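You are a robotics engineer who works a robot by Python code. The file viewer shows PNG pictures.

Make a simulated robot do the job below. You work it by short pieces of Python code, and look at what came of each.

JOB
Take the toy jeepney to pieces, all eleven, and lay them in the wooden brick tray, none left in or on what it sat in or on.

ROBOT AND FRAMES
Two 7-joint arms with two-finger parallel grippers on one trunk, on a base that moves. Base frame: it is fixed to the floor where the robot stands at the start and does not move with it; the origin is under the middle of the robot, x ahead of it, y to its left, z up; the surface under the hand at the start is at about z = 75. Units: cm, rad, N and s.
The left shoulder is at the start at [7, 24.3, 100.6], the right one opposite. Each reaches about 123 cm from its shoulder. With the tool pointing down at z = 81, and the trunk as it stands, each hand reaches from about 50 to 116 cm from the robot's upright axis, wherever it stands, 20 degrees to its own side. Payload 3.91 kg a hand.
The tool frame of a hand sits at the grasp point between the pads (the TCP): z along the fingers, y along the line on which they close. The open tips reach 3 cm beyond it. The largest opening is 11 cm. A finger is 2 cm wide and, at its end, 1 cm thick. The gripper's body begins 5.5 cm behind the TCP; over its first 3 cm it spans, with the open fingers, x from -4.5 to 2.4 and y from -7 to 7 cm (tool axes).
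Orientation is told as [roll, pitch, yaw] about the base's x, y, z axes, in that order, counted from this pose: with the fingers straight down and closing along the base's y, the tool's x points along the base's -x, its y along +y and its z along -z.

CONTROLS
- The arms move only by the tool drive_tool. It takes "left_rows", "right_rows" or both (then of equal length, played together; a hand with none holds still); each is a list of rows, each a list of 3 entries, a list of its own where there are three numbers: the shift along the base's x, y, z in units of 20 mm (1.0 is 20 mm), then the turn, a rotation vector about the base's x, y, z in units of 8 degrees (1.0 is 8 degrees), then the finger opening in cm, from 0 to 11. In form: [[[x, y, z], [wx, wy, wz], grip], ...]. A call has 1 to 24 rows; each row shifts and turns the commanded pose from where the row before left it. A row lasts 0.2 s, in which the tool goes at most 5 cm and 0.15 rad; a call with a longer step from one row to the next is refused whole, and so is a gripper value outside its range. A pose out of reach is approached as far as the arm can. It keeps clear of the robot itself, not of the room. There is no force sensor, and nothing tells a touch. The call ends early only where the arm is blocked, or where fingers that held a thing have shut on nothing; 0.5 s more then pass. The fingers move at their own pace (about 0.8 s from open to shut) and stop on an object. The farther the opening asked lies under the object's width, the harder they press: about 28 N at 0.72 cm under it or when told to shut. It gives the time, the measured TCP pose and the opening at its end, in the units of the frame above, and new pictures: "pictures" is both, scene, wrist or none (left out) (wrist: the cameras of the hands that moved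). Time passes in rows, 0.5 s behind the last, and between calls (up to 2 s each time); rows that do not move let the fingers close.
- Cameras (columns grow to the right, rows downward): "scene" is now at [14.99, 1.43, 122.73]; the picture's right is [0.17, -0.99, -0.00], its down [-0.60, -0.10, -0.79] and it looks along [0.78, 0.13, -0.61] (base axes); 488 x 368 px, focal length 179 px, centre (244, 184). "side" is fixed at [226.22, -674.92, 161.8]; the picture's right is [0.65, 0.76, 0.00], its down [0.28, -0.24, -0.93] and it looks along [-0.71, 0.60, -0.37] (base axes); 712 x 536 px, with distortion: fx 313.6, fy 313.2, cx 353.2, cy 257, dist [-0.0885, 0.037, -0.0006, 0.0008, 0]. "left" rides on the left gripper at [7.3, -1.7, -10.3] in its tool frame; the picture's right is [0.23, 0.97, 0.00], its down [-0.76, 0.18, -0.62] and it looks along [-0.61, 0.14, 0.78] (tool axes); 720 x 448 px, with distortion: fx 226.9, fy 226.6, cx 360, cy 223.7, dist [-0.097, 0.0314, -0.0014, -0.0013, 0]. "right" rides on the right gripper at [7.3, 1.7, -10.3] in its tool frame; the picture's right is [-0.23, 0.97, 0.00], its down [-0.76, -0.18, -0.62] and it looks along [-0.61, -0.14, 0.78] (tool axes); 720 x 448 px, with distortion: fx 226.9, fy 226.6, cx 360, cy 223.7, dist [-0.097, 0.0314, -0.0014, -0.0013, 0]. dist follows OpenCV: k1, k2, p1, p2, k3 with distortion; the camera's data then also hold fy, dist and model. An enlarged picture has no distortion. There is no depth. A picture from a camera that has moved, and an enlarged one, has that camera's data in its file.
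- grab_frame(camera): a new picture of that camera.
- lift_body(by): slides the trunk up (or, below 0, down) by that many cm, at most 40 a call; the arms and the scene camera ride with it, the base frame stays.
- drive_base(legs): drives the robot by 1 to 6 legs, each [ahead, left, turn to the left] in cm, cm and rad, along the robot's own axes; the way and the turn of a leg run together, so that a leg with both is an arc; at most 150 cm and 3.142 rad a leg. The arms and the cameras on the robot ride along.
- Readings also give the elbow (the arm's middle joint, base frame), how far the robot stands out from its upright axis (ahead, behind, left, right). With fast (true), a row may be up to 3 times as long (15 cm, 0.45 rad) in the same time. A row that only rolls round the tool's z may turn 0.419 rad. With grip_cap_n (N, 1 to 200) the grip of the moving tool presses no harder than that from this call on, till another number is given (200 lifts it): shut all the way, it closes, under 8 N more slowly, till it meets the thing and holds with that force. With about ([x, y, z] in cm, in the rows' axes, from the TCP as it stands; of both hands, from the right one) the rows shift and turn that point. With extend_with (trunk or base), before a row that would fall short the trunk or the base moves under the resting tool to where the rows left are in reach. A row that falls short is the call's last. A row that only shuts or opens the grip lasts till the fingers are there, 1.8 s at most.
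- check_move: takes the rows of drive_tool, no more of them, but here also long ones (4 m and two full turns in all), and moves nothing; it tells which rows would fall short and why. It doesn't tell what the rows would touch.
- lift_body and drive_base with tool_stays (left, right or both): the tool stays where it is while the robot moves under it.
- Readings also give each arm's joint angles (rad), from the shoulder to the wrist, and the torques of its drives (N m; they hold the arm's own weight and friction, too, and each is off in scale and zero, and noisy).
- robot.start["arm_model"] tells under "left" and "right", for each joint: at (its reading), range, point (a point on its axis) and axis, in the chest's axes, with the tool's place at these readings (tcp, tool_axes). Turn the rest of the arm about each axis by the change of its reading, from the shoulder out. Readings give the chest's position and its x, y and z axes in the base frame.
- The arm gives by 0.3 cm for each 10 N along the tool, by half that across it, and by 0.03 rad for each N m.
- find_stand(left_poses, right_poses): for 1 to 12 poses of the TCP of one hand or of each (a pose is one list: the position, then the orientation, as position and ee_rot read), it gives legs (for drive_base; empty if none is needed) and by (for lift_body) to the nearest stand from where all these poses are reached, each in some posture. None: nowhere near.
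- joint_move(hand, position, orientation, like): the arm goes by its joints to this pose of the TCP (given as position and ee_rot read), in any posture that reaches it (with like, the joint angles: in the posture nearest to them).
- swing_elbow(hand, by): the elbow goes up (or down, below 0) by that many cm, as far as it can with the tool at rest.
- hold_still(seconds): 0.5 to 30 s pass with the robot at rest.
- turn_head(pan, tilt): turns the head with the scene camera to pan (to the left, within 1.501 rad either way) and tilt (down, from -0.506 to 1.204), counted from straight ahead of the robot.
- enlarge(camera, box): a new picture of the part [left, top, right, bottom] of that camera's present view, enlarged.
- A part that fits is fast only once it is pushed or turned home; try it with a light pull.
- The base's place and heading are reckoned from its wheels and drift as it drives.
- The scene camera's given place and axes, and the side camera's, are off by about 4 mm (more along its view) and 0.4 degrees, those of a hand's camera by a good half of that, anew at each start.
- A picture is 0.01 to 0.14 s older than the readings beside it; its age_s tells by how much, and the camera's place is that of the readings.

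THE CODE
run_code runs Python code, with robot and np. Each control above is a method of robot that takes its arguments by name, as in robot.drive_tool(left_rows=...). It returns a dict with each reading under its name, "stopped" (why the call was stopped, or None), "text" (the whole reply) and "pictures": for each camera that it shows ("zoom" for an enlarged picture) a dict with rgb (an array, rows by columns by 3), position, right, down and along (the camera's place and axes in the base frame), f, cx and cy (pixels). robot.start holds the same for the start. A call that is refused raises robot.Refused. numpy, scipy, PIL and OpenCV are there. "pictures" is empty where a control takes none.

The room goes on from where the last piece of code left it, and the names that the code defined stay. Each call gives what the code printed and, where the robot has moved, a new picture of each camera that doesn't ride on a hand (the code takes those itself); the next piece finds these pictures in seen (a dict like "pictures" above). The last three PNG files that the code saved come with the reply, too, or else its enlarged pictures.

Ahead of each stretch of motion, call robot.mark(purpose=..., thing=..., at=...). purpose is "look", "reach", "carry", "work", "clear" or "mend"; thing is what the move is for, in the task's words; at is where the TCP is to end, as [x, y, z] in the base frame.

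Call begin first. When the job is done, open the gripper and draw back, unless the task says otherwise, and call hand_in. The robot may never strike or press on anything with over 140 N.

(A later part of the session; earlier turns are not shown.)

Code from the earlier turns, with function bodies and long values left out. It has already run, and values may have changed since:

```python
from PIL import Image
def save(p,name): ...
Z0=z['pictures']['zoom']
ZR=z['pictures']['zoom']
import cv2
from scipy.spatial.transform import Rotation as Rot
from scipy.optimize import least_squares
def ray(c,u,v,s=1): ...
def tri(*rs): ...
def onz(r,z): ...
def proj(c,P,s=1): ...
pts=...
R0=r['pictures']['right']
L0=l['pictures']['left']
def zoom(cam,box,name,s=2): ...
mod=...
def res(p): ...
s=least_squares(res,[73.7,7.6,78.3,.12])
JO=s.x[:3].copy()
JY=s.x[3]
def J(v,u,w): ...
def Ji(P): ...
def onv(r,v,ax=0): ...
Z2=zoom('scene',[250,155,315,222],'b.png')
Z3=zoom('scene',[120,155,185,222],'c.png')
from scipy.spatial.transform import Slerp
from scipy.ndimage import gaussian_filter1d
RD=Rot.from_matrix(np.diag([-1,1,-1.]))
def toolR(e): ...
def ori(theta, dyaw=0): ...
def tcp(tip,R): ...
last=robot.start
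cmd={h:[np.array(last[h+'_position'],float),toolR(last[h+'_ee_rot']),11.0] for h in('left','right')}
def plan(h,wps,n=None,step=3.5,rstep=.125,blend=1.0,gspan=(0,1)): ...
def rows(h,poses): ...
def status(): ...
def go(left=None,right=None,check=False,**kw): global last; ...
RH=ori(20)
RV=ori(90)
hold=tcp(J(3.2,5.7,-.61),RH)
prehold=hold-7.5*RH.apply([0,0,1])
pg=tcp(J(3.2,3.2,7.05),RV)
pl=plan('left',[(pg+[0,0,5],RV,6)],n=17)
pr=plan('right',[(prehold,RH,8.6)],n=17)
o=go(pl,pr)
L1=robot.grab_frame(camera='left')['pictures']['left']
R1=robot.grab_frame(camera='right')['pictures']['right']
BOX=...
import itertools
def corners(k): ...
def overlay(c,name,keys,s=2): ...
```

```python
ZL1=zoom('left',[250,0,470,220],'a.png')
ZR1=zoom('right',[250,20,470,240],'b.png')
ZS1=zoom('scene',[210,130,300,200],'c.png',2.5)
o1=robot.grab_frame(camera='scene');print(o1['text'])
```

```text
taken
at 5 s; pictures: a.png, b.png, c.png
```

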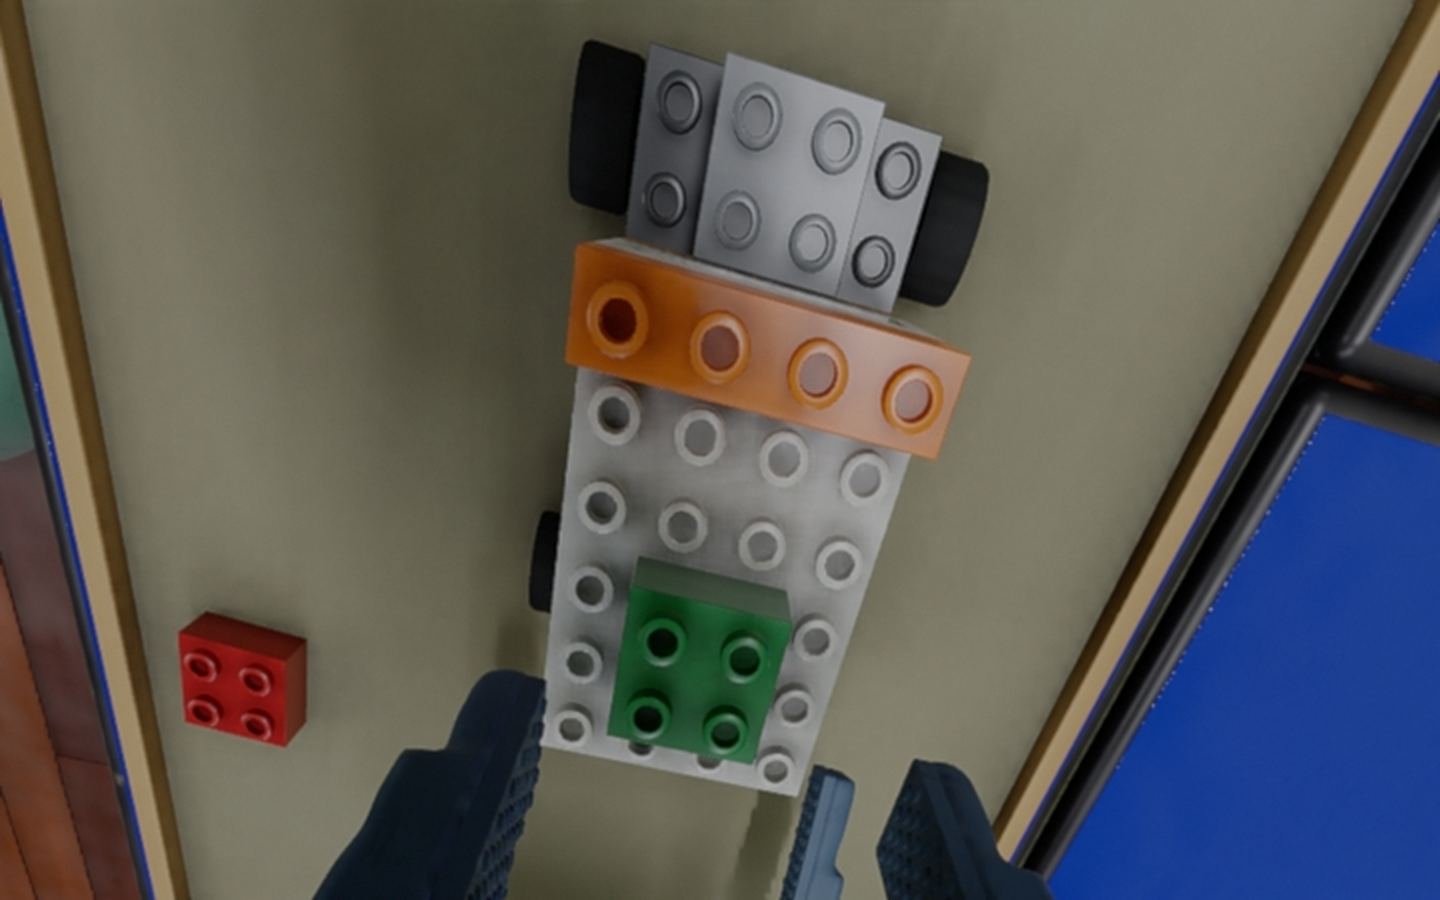

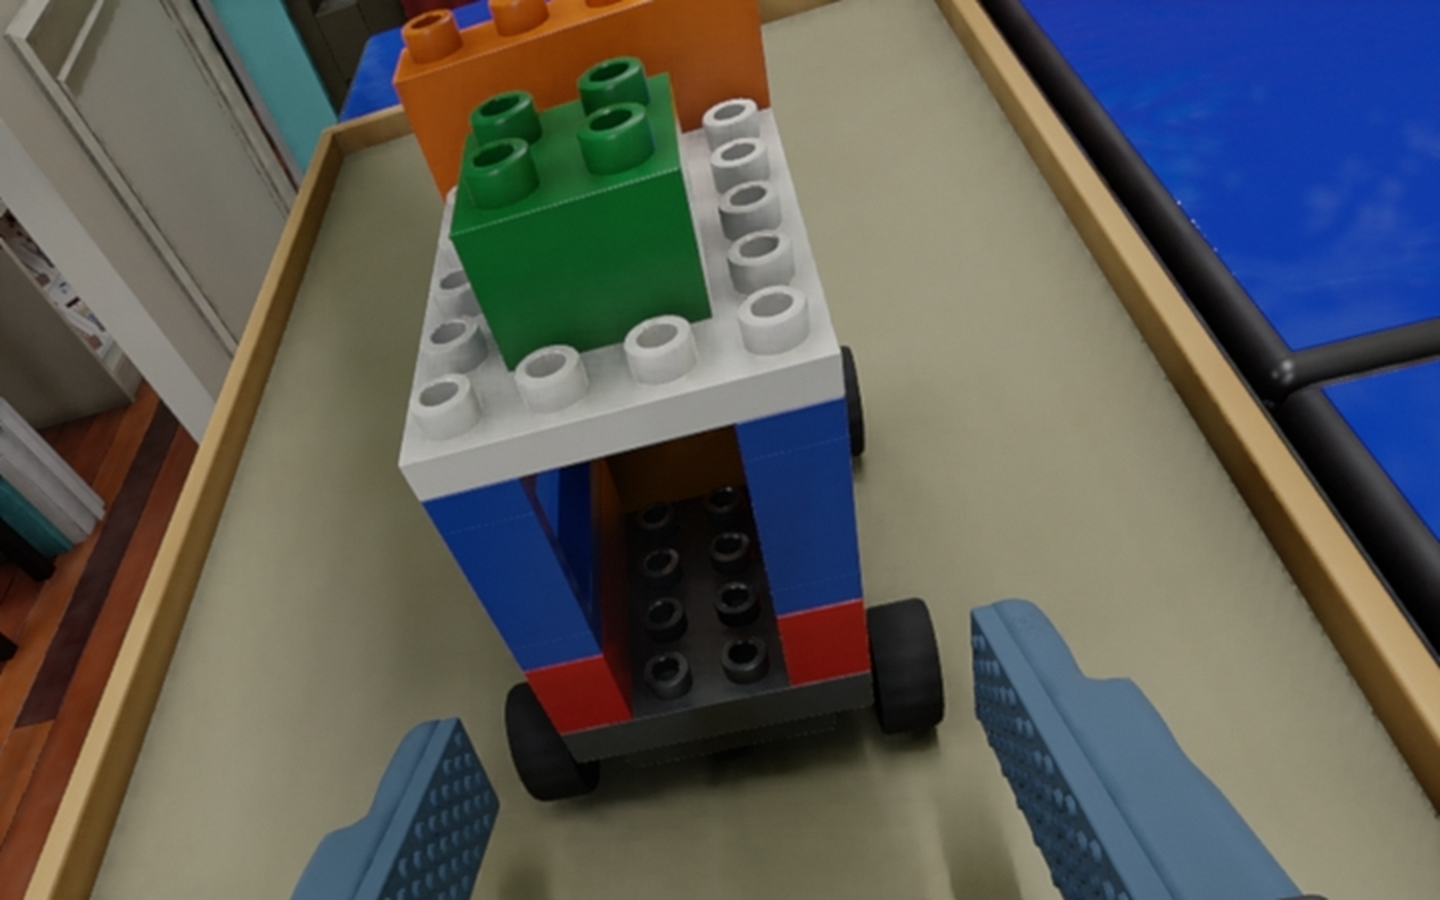

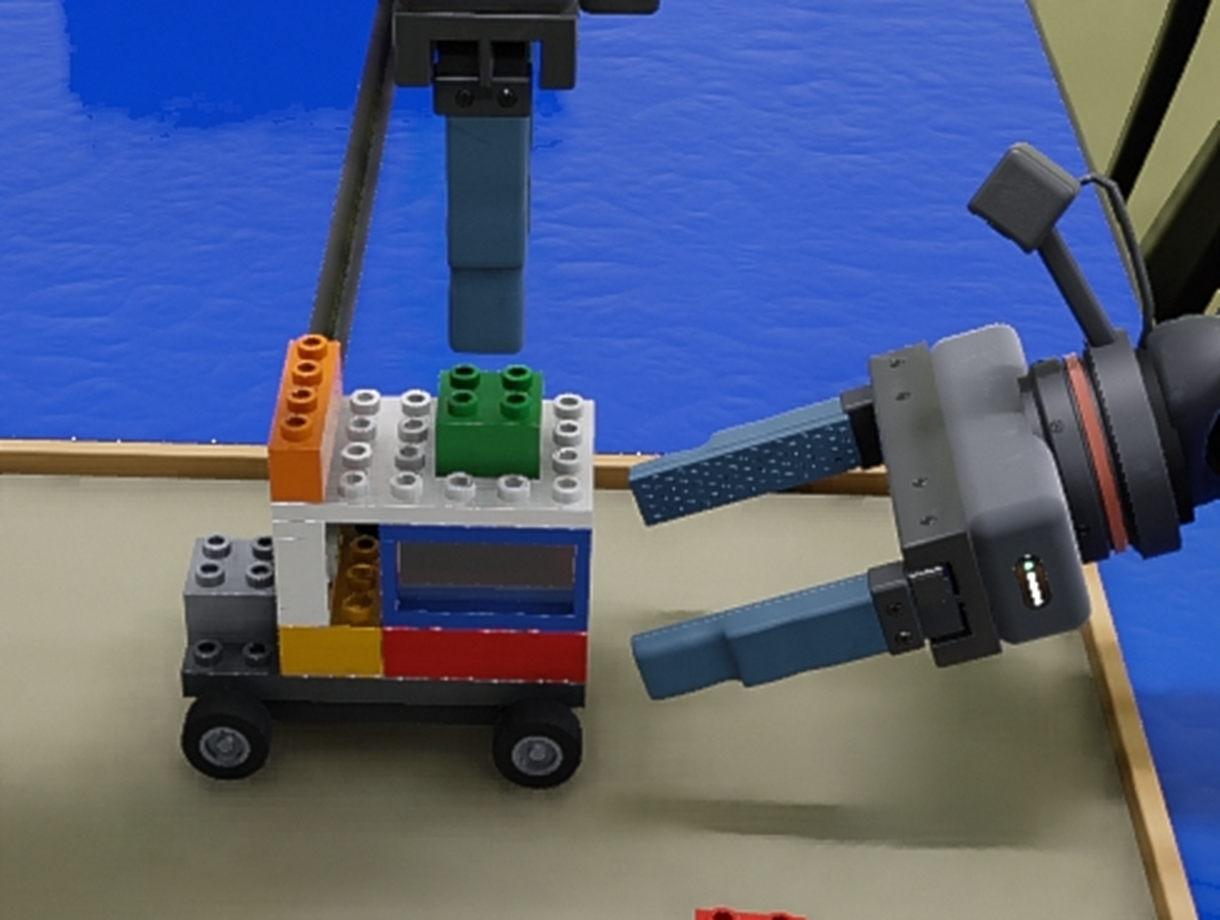

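```python
def TP(h,p,o=None):
    o=o or last;return np.array(o[h+'_position'])+toolR(o[h+'_ee_rot']).apply(p)
obs=[]
for k,(a,b) in pts.items(): obs+=[('scene',Z0,2.5,a,'J',mod[k]),('right',ZR,2,b,'J',mod[k])]
for uv,m in [((650,43),(0,12.8,0)),((942,137),(6.4,12.8,0)),((728,53),(1.6,12.8,1.92)),((885,102),(4.8,12.8,1.92)),((577,245),(0,9.6,8.32)),((566,361),(0,8,8.32)),((971,356),(6.4,9.6,8.32)),((936,459),(6.4,8,8.32)),((543,745),(0,0,6.4)),((797,796),(6.4,0,6.4)),((608,735),(1.6,1.6,8.32)),((753,764),(4.8,1.6,8.32)),((632,586),(1.6,4.8,8.32)),((791,621),(4.8,4.8,8.32))]: obs.append(('left',ZL1,2,uv,'J',m))
for uv,P in [((546,680),TP('left',(1,-3,3))),((915,760),TP('left',(1,3,3))),((877,852),TP('left',(-1,3,3))),((815,766),TP('right',(1,4.3,3)))]: obs.append(('left',ZL1,2,uv,'W',P))
for uv,m in [((400,465),(0,0,6.4)),((840,353),(6.4,0,6.4)),((422,500),(0,0,5.76)),((845,398),(6.4,0,5.76)),((526,671),(0,0,1.92)),((863,600),(6.4,0,1.92)),((561,735),(0,0,0)),((868,671),(6.4,0,0)),((451,235),(1.6,1.6,8.32)),((681,168),(4.8,1.6,8.32)),((668,73),(4.8,4.8,8.32)),((393,83),(0,8,8.32))]: obs.append(('right',ZR1,2,uv,'J',m))
for uv,p in [((458,718),(1,-4.3,3)),((499,805),(-1,-4.3,3)),((972,610),(1,4.3,3)),((975,708),(-1,4.3,3))]: obs.append(('right',ZR1,2,uv,'W',TP('right',p)))
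for uv,m in [((592,514),(0,0,6.4)),((594,401),(6.4,0,6.4)),((267,445),(0,9.6,8.32)),((585,682),(0,0,0)),((181,672),(0,12.8,0))]: obs.append(('scene',ZS1,2.5,uv,'J',m))
for uv,p in [((647,526),(-1,4.3,3)),((630,482),(1,4.3,3))]: obs.append(('scene',ZS1,2.5,uv,'W',TP('right',p)))
def fix(c,e):
    A=np.c_[c['right'],c['down'],c['along']];B=A@Rot.from_rotvec(np.radians(e[3:])).as_matrix()
    d=dict(c);d.update(position=c['position']+A@e[:3],right=B[:,0],down=B[:,1],along=B[:,2]);return d
idx={'scene':4,'left':10,'right':16}
def res(p,show=False):
    R=Rot.from_euler('z',p[3]);o=[]
    for n,c,s_,uv,t,m in obs:
        P=p[:3]+R.apply(m) if t=='J' else m
        oo,d=ray(fix(c,p[idx[n]:idx[n]+6]),*uv,s_);e=np.cross(P-oo,d)
        sg=.2 if (c is ZR or c is Z0) else .05
        if show and (t=='W' or np.linalg.norm(e)>.08): print(n,uv,t,np.cross(d,e))
        o+=list(e/sg)
    return np.r_[o,p[4:10]/.45,p[10:]/.25]
s=least_squares(res,np.r_[JO,JY,np.zeros(18)]);res(s.x,True);print(s.x,np.degrees(s.x[3]))
JO=s.x[:3].copy();JY=s.x[3];CE={n:s.x[i:i+6] for n,i in idx.items()}
cl,cr,cs=fix(ZL1,CE['left']),fix(ZR1,CE['right']),fix(Z2,CE['scene'])
print('red top',[ (Ji(tri(ray(cl,*a,2),ray(cs,*b,2))[0])) for a,b in [((179,632),(252,543)),((287,657),(257,484)),((285,746),(350,491)),((184,724),(349,553))]])
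print('red bottom',Ji(tri(ray(cl,208,612,2),ray(cs,251,587,2))[0]))
c3=fix(Z3,CE['scene'])
print('tray floor NL',Ji(tri(ray(cr,343,155,2),ray(c3,250,578,2))[0]))
c0=fix(Z0,CE['scene']);cR=fix(ZR,CE['right'])
for a,b in [((798,745),(287,366)),((322,733),(800,172))]: print('hub',Ji(tri(ray(c0,*a,2.5),ray(cR,*b,2))[0]))
print('wheel outer',onv(ray(cl,572,125,2),-1.6,2),onv(ray(cl,980,235,2),-.3,2))
for v in(-1.2,-1.4): print([onv(ray(c0,*uv,2.5),v) for uv in [(731,745),(866,745),(798,797),(798,745)]])
```

```text
right (468, 503) J [0.01 0.09 0.07]
right (409, 829) J [0.06 0.02 0.05]
right (1196, 294) J [-0.08  0.05  0.04]
right (626, 577) J [-0.01  0.07  0.06]
scene (644, 239) J [-0.02  0.09 -0.  ]
right (826, 511) J [-0.06  0.09  0.07]
scene (256, 620) J [0.02 0.06 0.05]
right (936, 224) J [-0.07  0.04  0.03]
left (543, 745) J [-0.14  0.01 -0.  ]
left (546, 680) W [ 0.17  0.01 -0.01]
left (915, 760) W [-0.12  0.01 -0.06]
left (877, 852) W [-0.13 -0.02 -0.04]
left (815, 766) W [ 0.2  -0.11  0.11]
right (458, 718) W [0.03 0.07 0.04]
right (499, 805) W [ 0.06  0.03 -0.02]
right (972, 610) W [-0.14  0.08  0.06]
right (975, 708) W [-0.11 -0.03 -0.04]
scene (592, 514) J [ 0.05 -0.01  0.08]
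scene (647, 526) W [-0.04 -0.02 -0.07]
scene (630, 482) W [0.02 0.03 0.04]
[73.25  7.7  78.85  0.12  0.   -0.23 -0.46 -0.15 -0.03 -0.06 -0.13 -0.    0.24 -0.33  0.01  0.28 -0.07 -0.31  0.04  0.26  0.51  0.29] 6.817466696277806
red top [array([-11.86,  -3.01,  -1.26]), array([-8.78, -3.24, -1.46]), array([-9.06, -6.41, -1.37]), array([-12.17,  -6.2 ,  -1.24])]
red bottom [-11.9   -3.1   -3.26]
tray floor NL [-13.93  45.08  -3.08]
hub [-1.42  1.45 -1.81]
hub [-1.41 11.32 -1.85]
wheel outer [-1.56 11.23 -1.6 ] [ 7.95 11.44 -0.3 ]
[array([-1.2 ,  2.83, -2.04]), array([-1.2 ,  0.05, -1.93]), array([-1.2 ,  1.43, -3.38]), array([-1.2 ,  1.45, -1.99])]
[array([-1.4 ,  2.83, -1.88]), array([-1.4 ,  0.05, -1.77]), array([-1.4 ,  1.42, -3.22]), array([-1.4 ,  1.45, -1.83])]
at 5 s; pictures: none, as the robot has not moved
```

```python
MT={}
for h,c in(('left',L0),('right',R0)):
    R=toolR(robot.start[h+'_ee_rot']);MT[h]=(R.inv().apply(c['position']-robot.start[h+'_position']),R.inv()*Rot.from_matrix(np.c_[c['right'],c['down'],c['along']]))
def now(h):
    c=robot.grab_frame(camera=h)['pictures'][h];R=Rot.from_matrix(np.c_[c['right'],c['down'],c['along']])*MT[h][1].inv()
    return c['position']-R.apply(MT[h][0]),R
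for h in MT: print(MT[h][0],now(h)[0],last[h+'_position'],cmd[h][0])
print(o1.keys())
```

```text
[  7.26  -1.6  -10.38] [76.47 11.32 93.5 ] [76.6, 11.25, 93.54] [76.56 11.24 93.4 ]
[  7.24   1.44 -10.21] [77.48  3.59 81.56] [77.24, 3.7, 81.56] [77.45  3.93 81.33]
dict_keys(['stopped', 'text', 'taken', 'pictures'])
at 5 s; pictures: none, as the robot has not moved
```

```python
MT={'left':(np.array([7.3,-1.7,-10.3]),MT['left'][1]),'right':(np.array([7.3,1.7,-10.3]),MT['right'][1])}
for h,c in(('left',L0),('right',R0)):
    p0=c['position']-RD.apply(MT[h][0]);p1=now(h)[0]
    print(h,p0,robot.start[h+'_position'],p1,last[h+'_position'],'moved-commanded',p1-p0-(cmd[h][0]-robot.start[h+'_position']))
```

```text
left [90.75 24.33 96.42] [90.71, 24.25, 96.34] [76.57 11.29 93.59] [76.6, 11.25, 93.54] moved-commanded [-0.03 -0.03  0.1 ]
right [ 71.01 -21.09 109.95] [70.95, -20.84, 110.04] [77.22  3.62 81.47] [77.24, 3.7, 81.56] moved-commanded [-0.3  -0.06  0.23]
at 5 s; pictures: none, as the robot has not moved
```

```python
for h in MT: cmd[h][0]=(now(h)[0]*2+np.array(last[h+'_position']))/3
RH=ori(20);RV=ori(90)
hold=tcp(J(3.2,5.75,-.58),RH);pg=tcp(J(3.2,3.2,7.08),RV)
robot.mark(purpose='reach',thing='toy jeepney: chassis to steady it, and green roof brick',at=pg.tolist())
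go(plan('left',[(pg,RV,4.8)],n=6),plan('right',[(hold,RH,7.8)],n=6))
def tips():
    for h in MT:
        p,R=now(h);print(h,'cam tip(J)',Ji(p+3*R.apply([0,0,1])),'err',p-cmd[h][0],'rot',np.degrees((R*cmd[h][1].inv()).as_rotvec()))
def look(box=[205,135,285,195]):
    global zs,zl,zr
    zs=zoom('scene',box,'a.png',2);zl=zoom('left',[220,40,500,260],'b.png',1.4);zr=zoom('right',[150,0,570,300],'c.png',1.4);tips()
look()
```

```text
t 6.3 stopped None
left tip(J) [3.15 3.22 7.1 ] err [-0.04  0.01  0.02] rerr deg [0.04 0.18 0.22] open 4.81 tq [48.71, 2.06, 20.76, -0.08, 0.43, -0.66, -0.24]
right tip(J) [ 3.14  6.1  -0.61] err [-0.09  0.35 -0.03] rerr deg [-0.18  0.18  0.01] open 7.73 tq [42.72, 4.97, 16.1, 4.8, 0.72, -0.12, -0.16]
left cam tip(J) [3.05 3.24 7.15] err [-0.15  0.02  0.07] rot [-0.04  0.14  0.11]
right cam tip(J) [ 3.22  5.92 -0.69] err [-0.01  0.18 -0.1 ] rot [-0.15  0.06 -0.15]
at 6 s; pictures: scene, side, a.png, b.png, c.png
```

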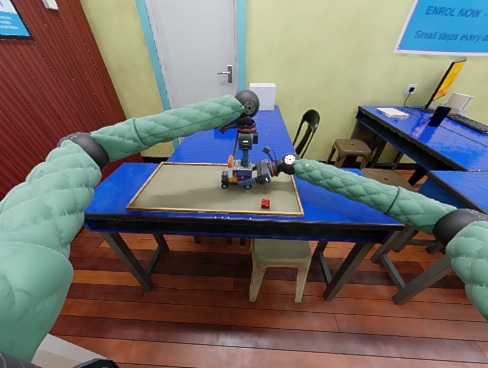

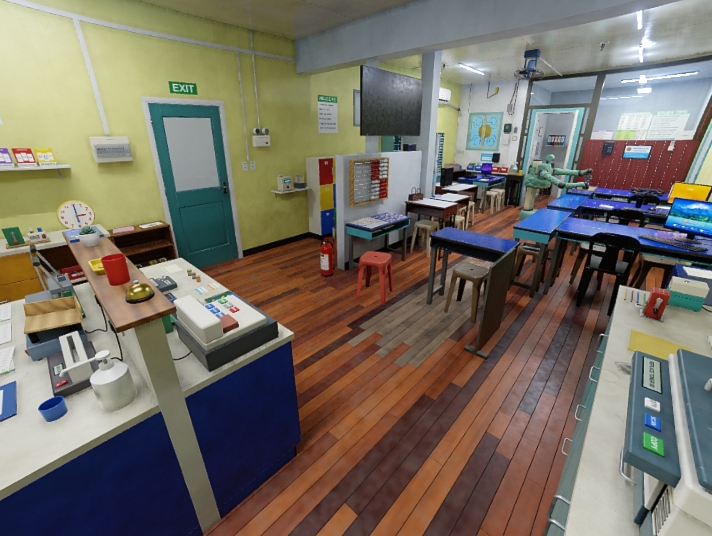

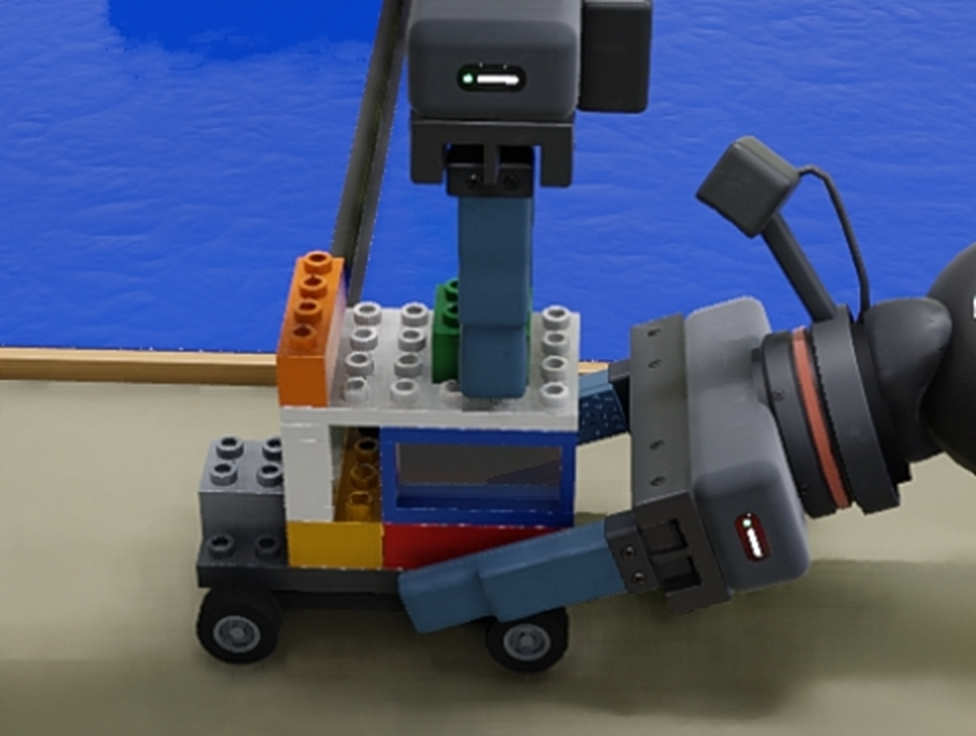

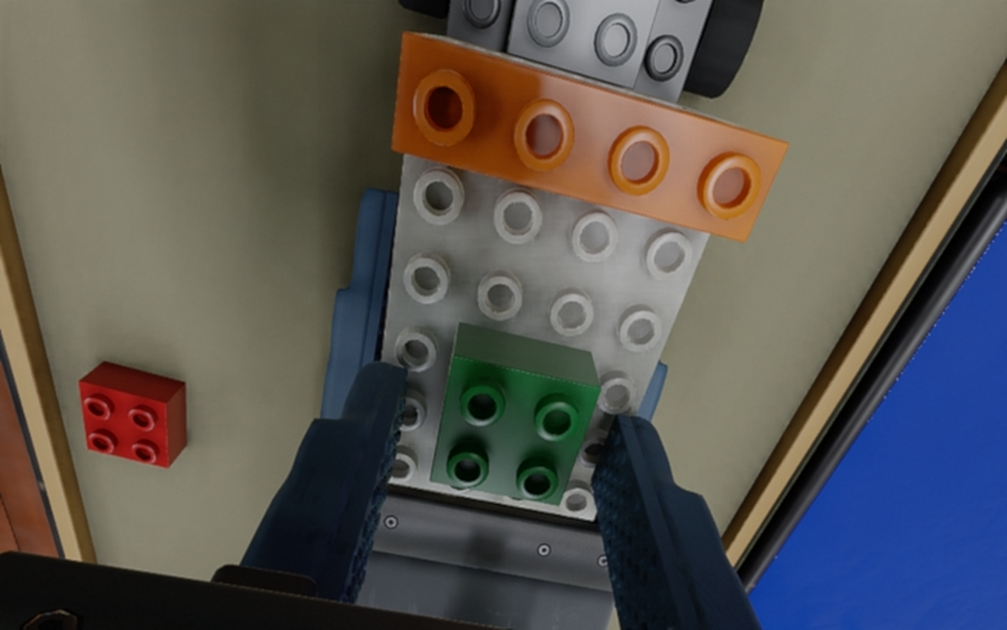

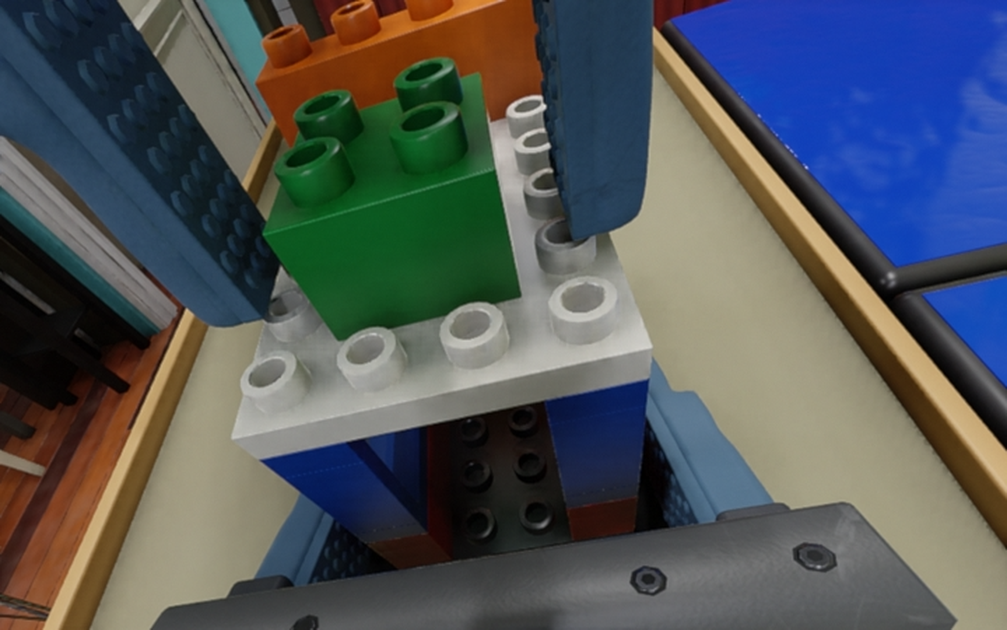

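```python
def gr(h,g,n=1): return [(cmd[h][0].copy(),cmd[h][1],g)]*n
robot.mark(purpose='reach',thing='chassis and green roof brick',at=pg.tolist())
go(right=gr('right',5.5))
go(left=gr('left',2.3))
look()
```

```text
t 7.1 stopped None
left tip(J) [3.15 3.21 7.1 ] err [-0.04  0.    0.02] rerr deg [0.04 0.18 0.22] open 4.81 tq [48.95, 1.87, 19.75, -0.15, 0.32, -0.87, -0.11]
right tip(J) [ 3.16  6.1  -0.62] err [-0.08  0.35 -0.04] rerr deg [-0.05  0.03 -0.13] open 6.33 tq [42.69, 5.62, 15.34, 4.9, 0.55, 0.01, -0.15]
t 8.3 stopped None
left tip(J) [3.21 3.26 7.14] err [0.01 0.06 0.06] rerr deg [0.04 0.18 0.22] open 3.07 tq [47.32, 2.33, 19.0, 0.07, 0.65, -0.91, -0.23]
right tip(J) [ 3.16  6.12 -0.62] err [-0.09  0.36 -0.04] rerr deg [-0.05  0.03 -0.25] open 6.34 tq [40.82, 4.18, 16.35, 4.72, 0.95, 0.27, -0.59]
left cam tip(J) [3.08 3.24 7.19] err [-0.12  0.03  0.11] rot [-0.08  0.1   0.08]
right cam tip(J) [ 3.22  5.94 -0.7 ] err [-0.01  0.19 -0.11] rot [-0.18 -0.02 -0.17]
at 8 s; pictures: scene, side, a.png, b.png, c.png
```

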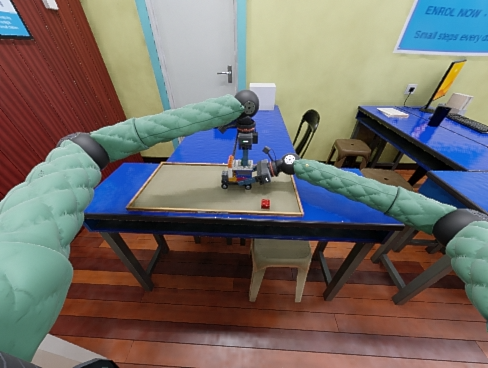

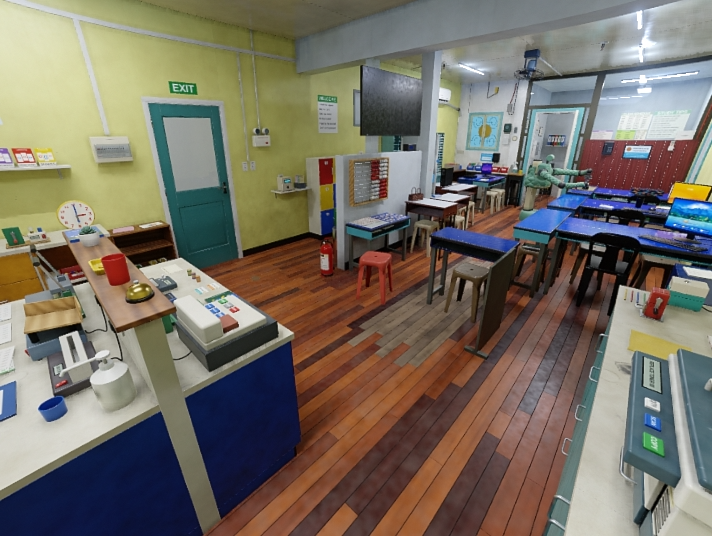

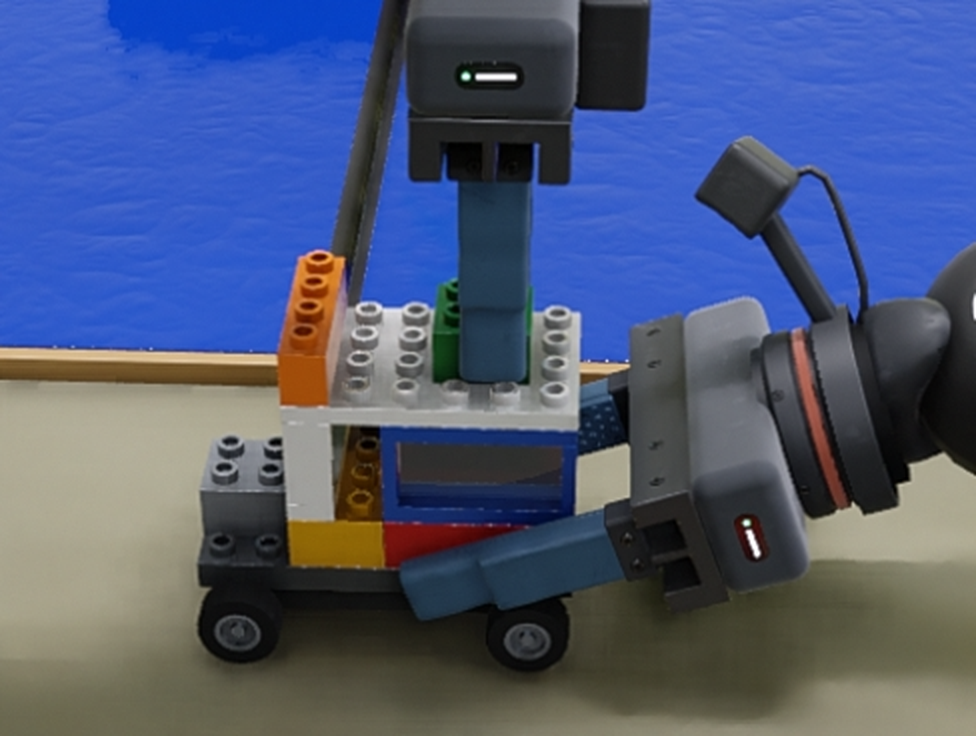

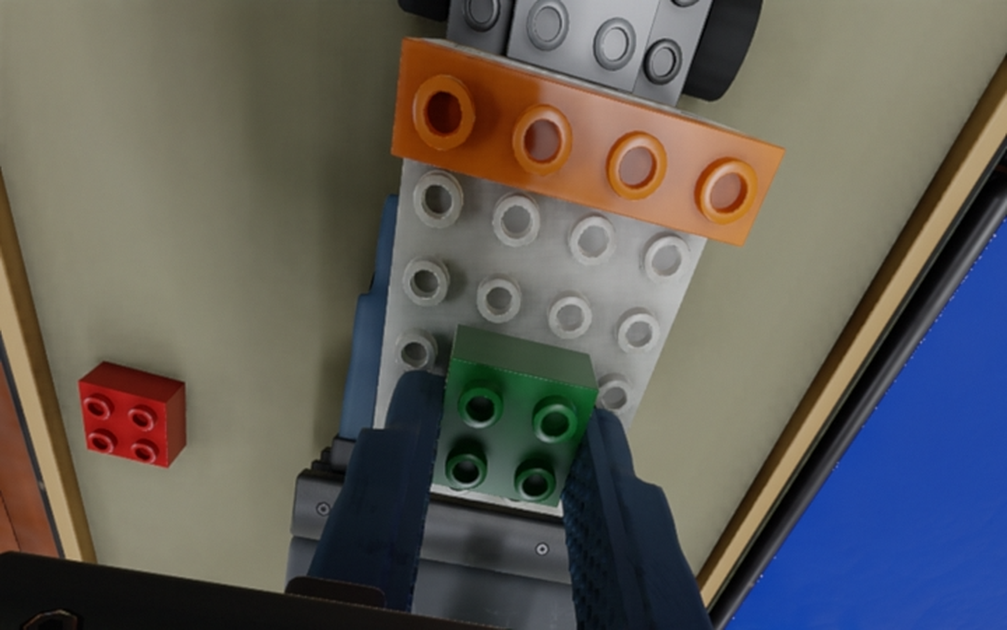

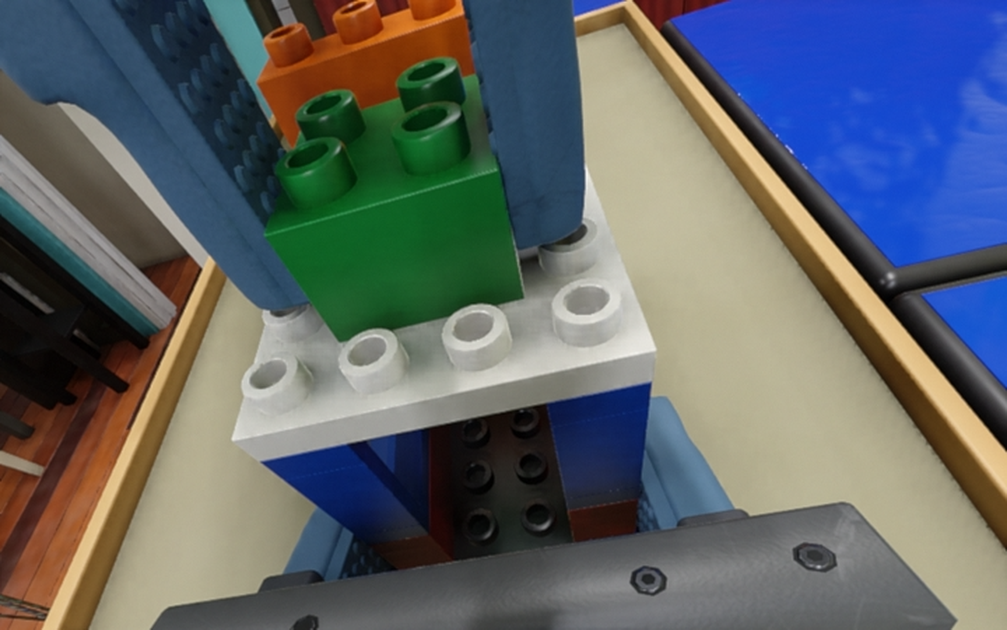

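```python
def up(h,dz,n): return plan(h,[(cmd[h][0]+[0,0,dz],cmd[h][1],cmd[h][2])],n=n)
robot.mark(purpose='work',thing='green roof brick',at=(pg+[0,0,1.6]).tolist())
go(left=up('left',1.6,6))
look()
```

```text
t 9.9 stopped None
left tip(J) [3.21 3.33 8.69] err [0.01 0.13 0.01] rerr deg [0.02 0.29 0.22] open 3.07 tq [48.14, 3.15, 20.1, -0.54, 0.34, -0.91, -0.17]
right tip(J) [ 3.15  6.09 -0.62] err [-0.09  0.34 -0.04] rerr deg [-0.11  0.11 -0.09] open 6.34 tq [42.9, 4.24, 15.65, 3.81, 0.34, -0.57, -0.04]
left cam tip(J) [3.08 3.3  8.82] err [-0.12  0.09  0.14] rot [-0.07  0.09  0.1 ]
right cam tip(J) [ 3.21  5.91 -0.7 ] err [-0.02  0.17 -0.11] rot [-0.16  0.   -0.17]
at 10 s; pictures: scene, side, a.png, b.png, c.png
```

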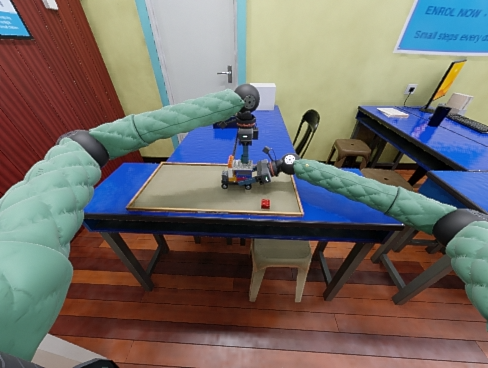

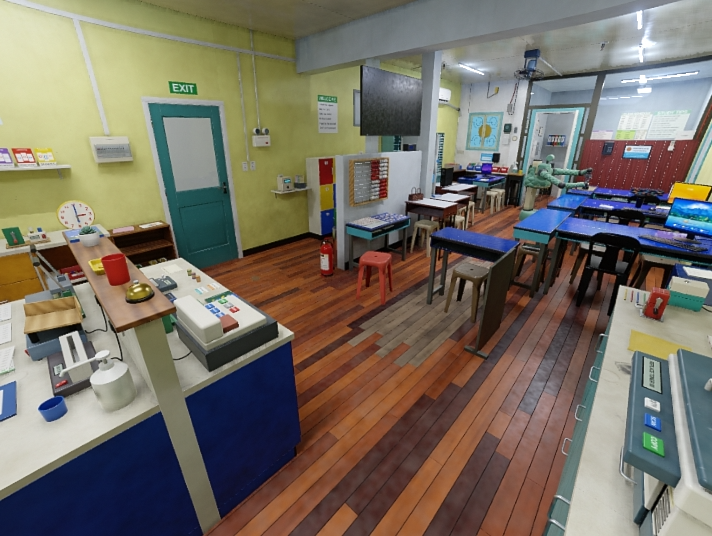

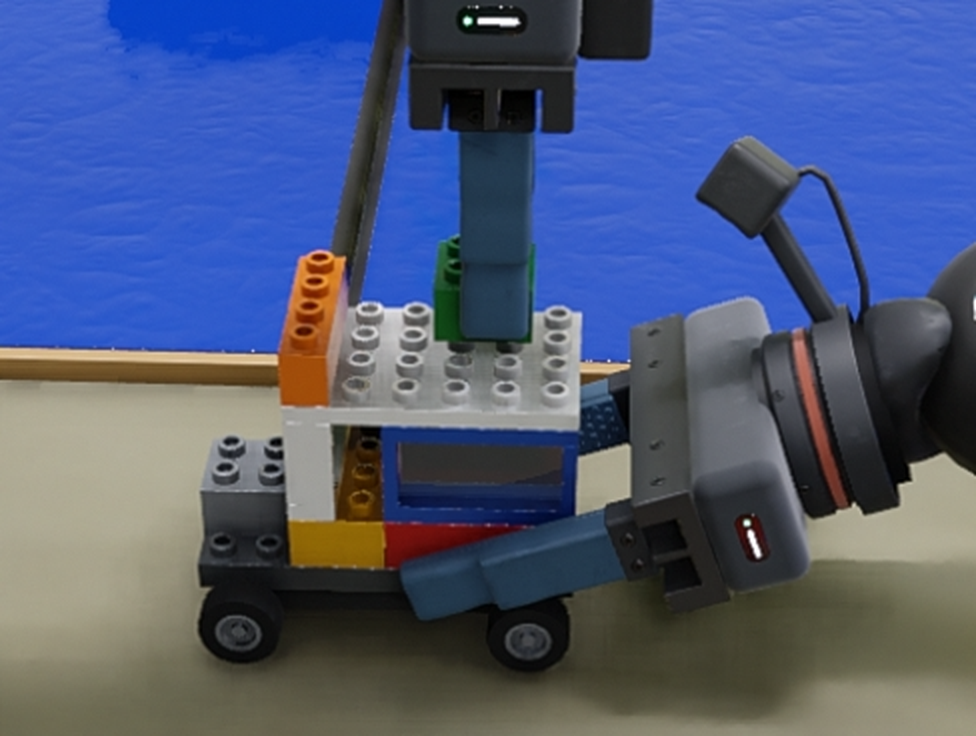

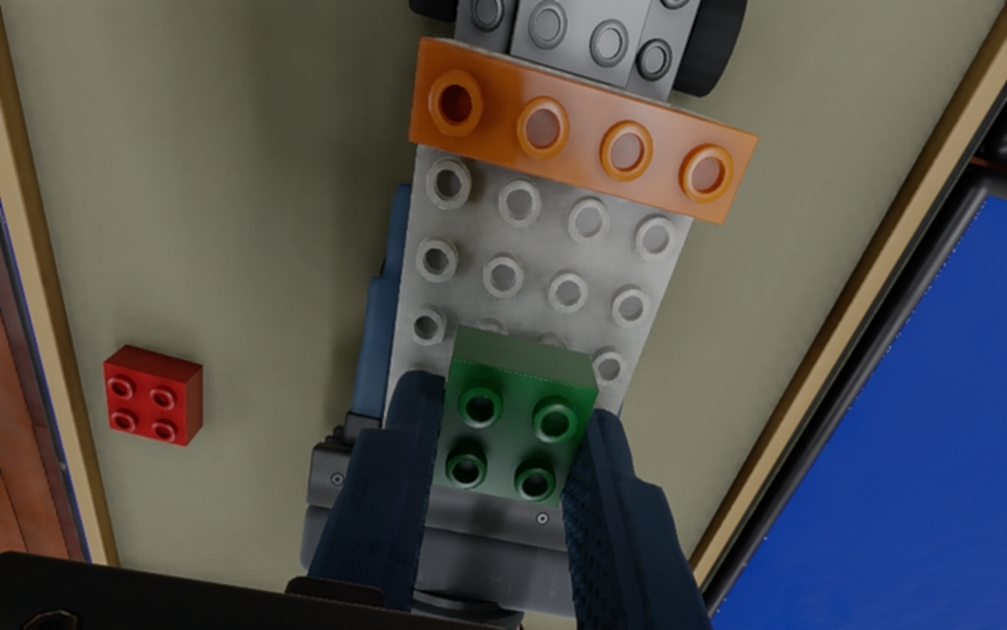

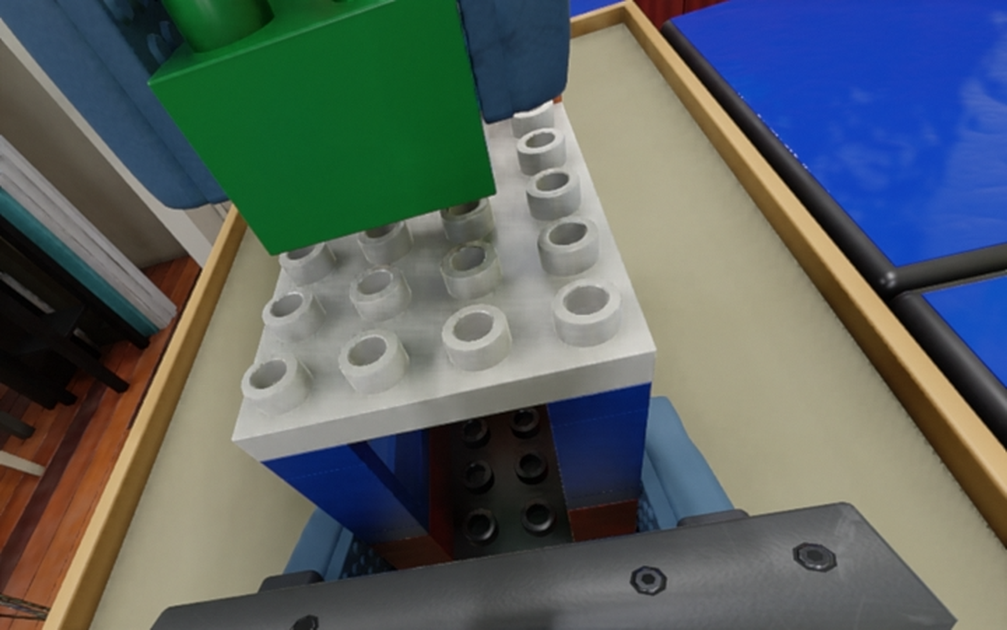

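```python
def W(v,u,w,g,R=None):
    R=RV if R is None else R;return (tcp(J(v,u,w),R),R,g)
def soft(h,wps,**kw):
    p,R,g=wps[-1];e=np.array([0,0,1.])
    return plan(h,wps[:-1]+[(p+.4*e,R,g)],**kw)+[(p,R,g)]
def show(P): print(np.array([Ji(p+3*R.apply([0,0,1])) for p,R,g in P]).T)
P=soft('left',[W(3.4,4,11.6,2.3),W(7,14.5,11.6,2.3),W(9,19.5,4,2.3),W(9,19.5,-2.52,2.3)],blend=1.5);show(P)
robot.mark(purpose='carry',thing='green roof brick',at=P[-1][0].tolist())
go(left=P)
look([170,135,270,210])
```

```text
[[ 3.29  3.61  4.55  5.61  6.65  7.49  8.2   8.82  9.    9.    9.    9.  ]
 [ 3.54  4.57  7.35 10.45 13.47 15.71 17.49 19.04 19.49 19.5  19.5  19.5 ]
 [ 9.67 11.14 11.6  11.6  11.41  9.7   7.05  4.29  1.16 -1.02 -2.12 -2.52]]
t 12.8 stopped None
left tip(J) [ 9.06 19.67 -2.54] err [ 0.05  0.18 -0.02] rerr deg [0.02 0.29 0.22] open 3.07 tq [40.95, 4.01, 16.98, 0.43, 0.54, -0.54, -0.24]
right tip(J) [ 3.18  6.15 -0.62] err [-0.07  0.4  -0.04] rerr deg [-0.11  0.11 -0.09] open 6.34 tq [41.11, 5.08, 15.73, 5.31, 0.74, -0.46, -0.33]
left cam tip(J) [ 8.93 19.58 -2.45] err [-0.07  0.07  0.07] rot [-0.08  0.22  0.09]
right cam tip(J) [ 3.25  5.96 -0.7 ] err [ 0.01  0.22 -0.11] rot [-0.16  0.01 -0.18]
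at 13 s; pictures: scene, side, a.png, b.png, c.png
```

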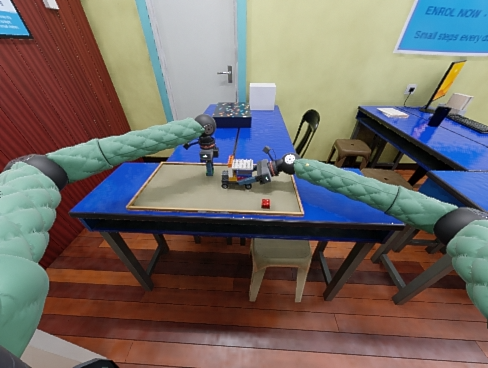

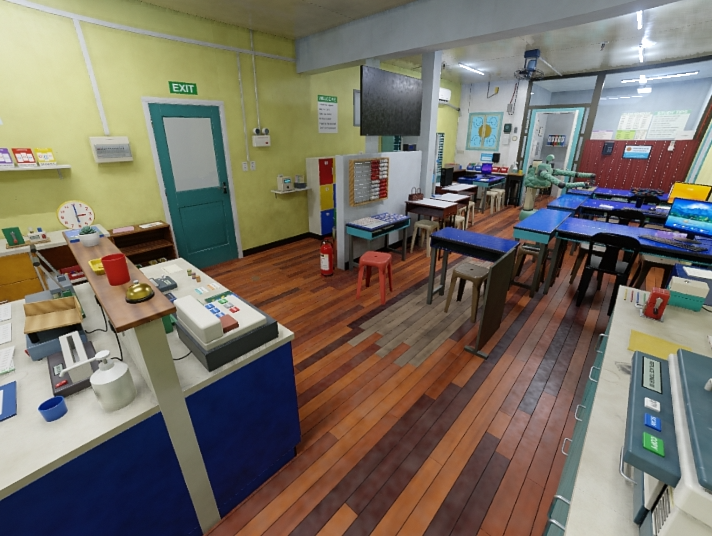

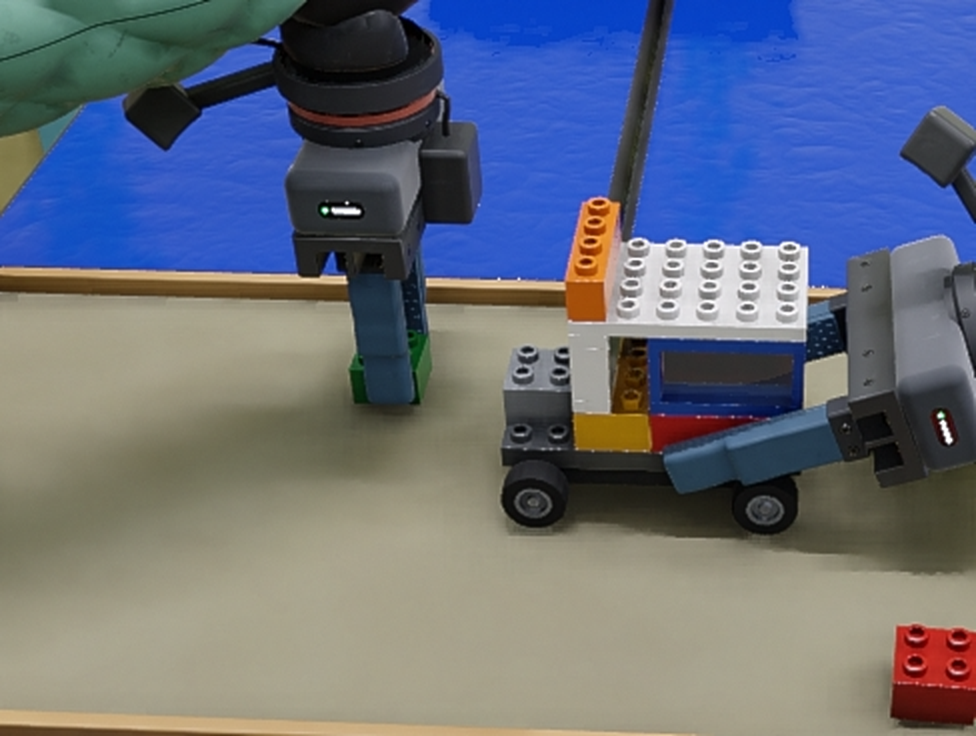

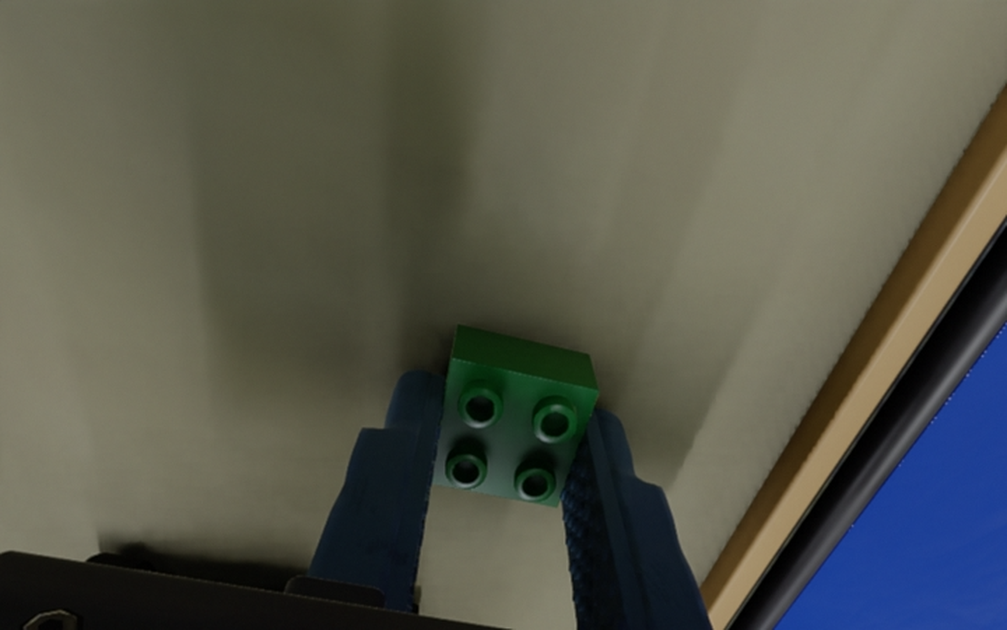

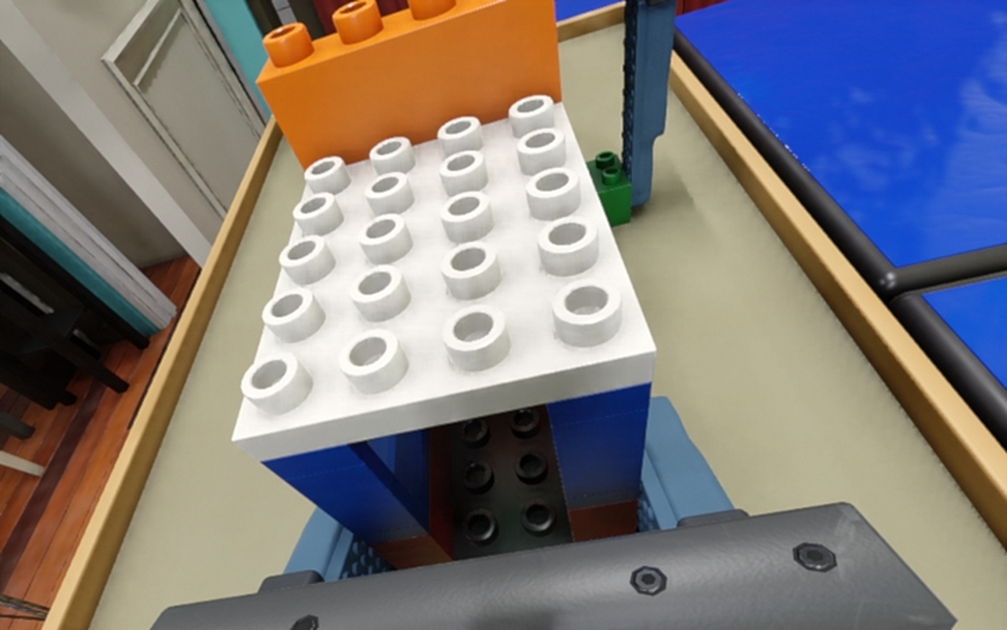

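```python
def release(h,g,thing):
    robot.mark(purpose='clear',thing=thing,at=cmd[h][0].tolist());go(**{h:gr(h,g)})
release('left',4.8,'green roof brick')
P=plan('left',[W(9,19.5,2,4.8),W(3.25,12,10,8.2),W(3.25,8.7,9.3,8.2),W(3.25,8.7,6.8,8.2)],blend=1.3);show(P)
robot.mark(purpose='reach',thing='orange sign brick',at=P[-1][0].tolist())
go(left=P)
look([185,135,275,205])
```

```text
t 13.9 stopped None
left tip(J) [ 9.1  19.55 -2.78] err [ 0.1   0.07 -0.26] rerr deg [-0.15  0.27  0.16] open 4.74 tq [44.89, 6.41, 20.31, 1.3, 0.43, -0.9, -0.17]
right tip(J) [ 3.18  6.13 -0.63] err [-0.07  0.38 -0.04] rerr deg [-0.22  0.05 -0.25] open 6.34 tq [42.06, 4.62, 14.47, 4.15, 0.55, -0.35, -0.21]
[[ 9.    8.95  8.06  6.57  5.06  3.67  3.25  3.25  3.25]
 [19.5  19.43 18.27 16.33 14.35 12.29  9.65  8.79  8.7 ]
 [-1.44  0.69  3.27  5.39  7.49  9.37  9.27  7.81  6.8 ]]
t 16.7 stopped None
left tip(J) [3.26 8.75 6.68] err [ 0.01  0.06 -0.12] rerr deg [-0.26  0.2   0.22] open 8.07 tq [46.93, 2.57, 19.4, -0.39, 0.57, -0.7, -0.22]
right tip(J) [ 3.18  6.13 -0.62] err [-0.06  0.38 -0.04] rerr deg [-0.06  0.13  0.02] open 6.34 tq [42.86, 5.16, 14.54, 4.74, 0.52, 0.38, -0.04]
left cam tip(J) [3.26 8.78 6.72] err [ 0.01  0.09 -0.08] rot [-0.32  0.18  0.07]
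right cam tip(J) [ 3.25  5.95 -0.7 ] err [ 0.01  0.2  -0.11] rot [-0.18  0.01 -0.17]
at 17 s; pictures: scene, side, a.png, b.png, c.png
```

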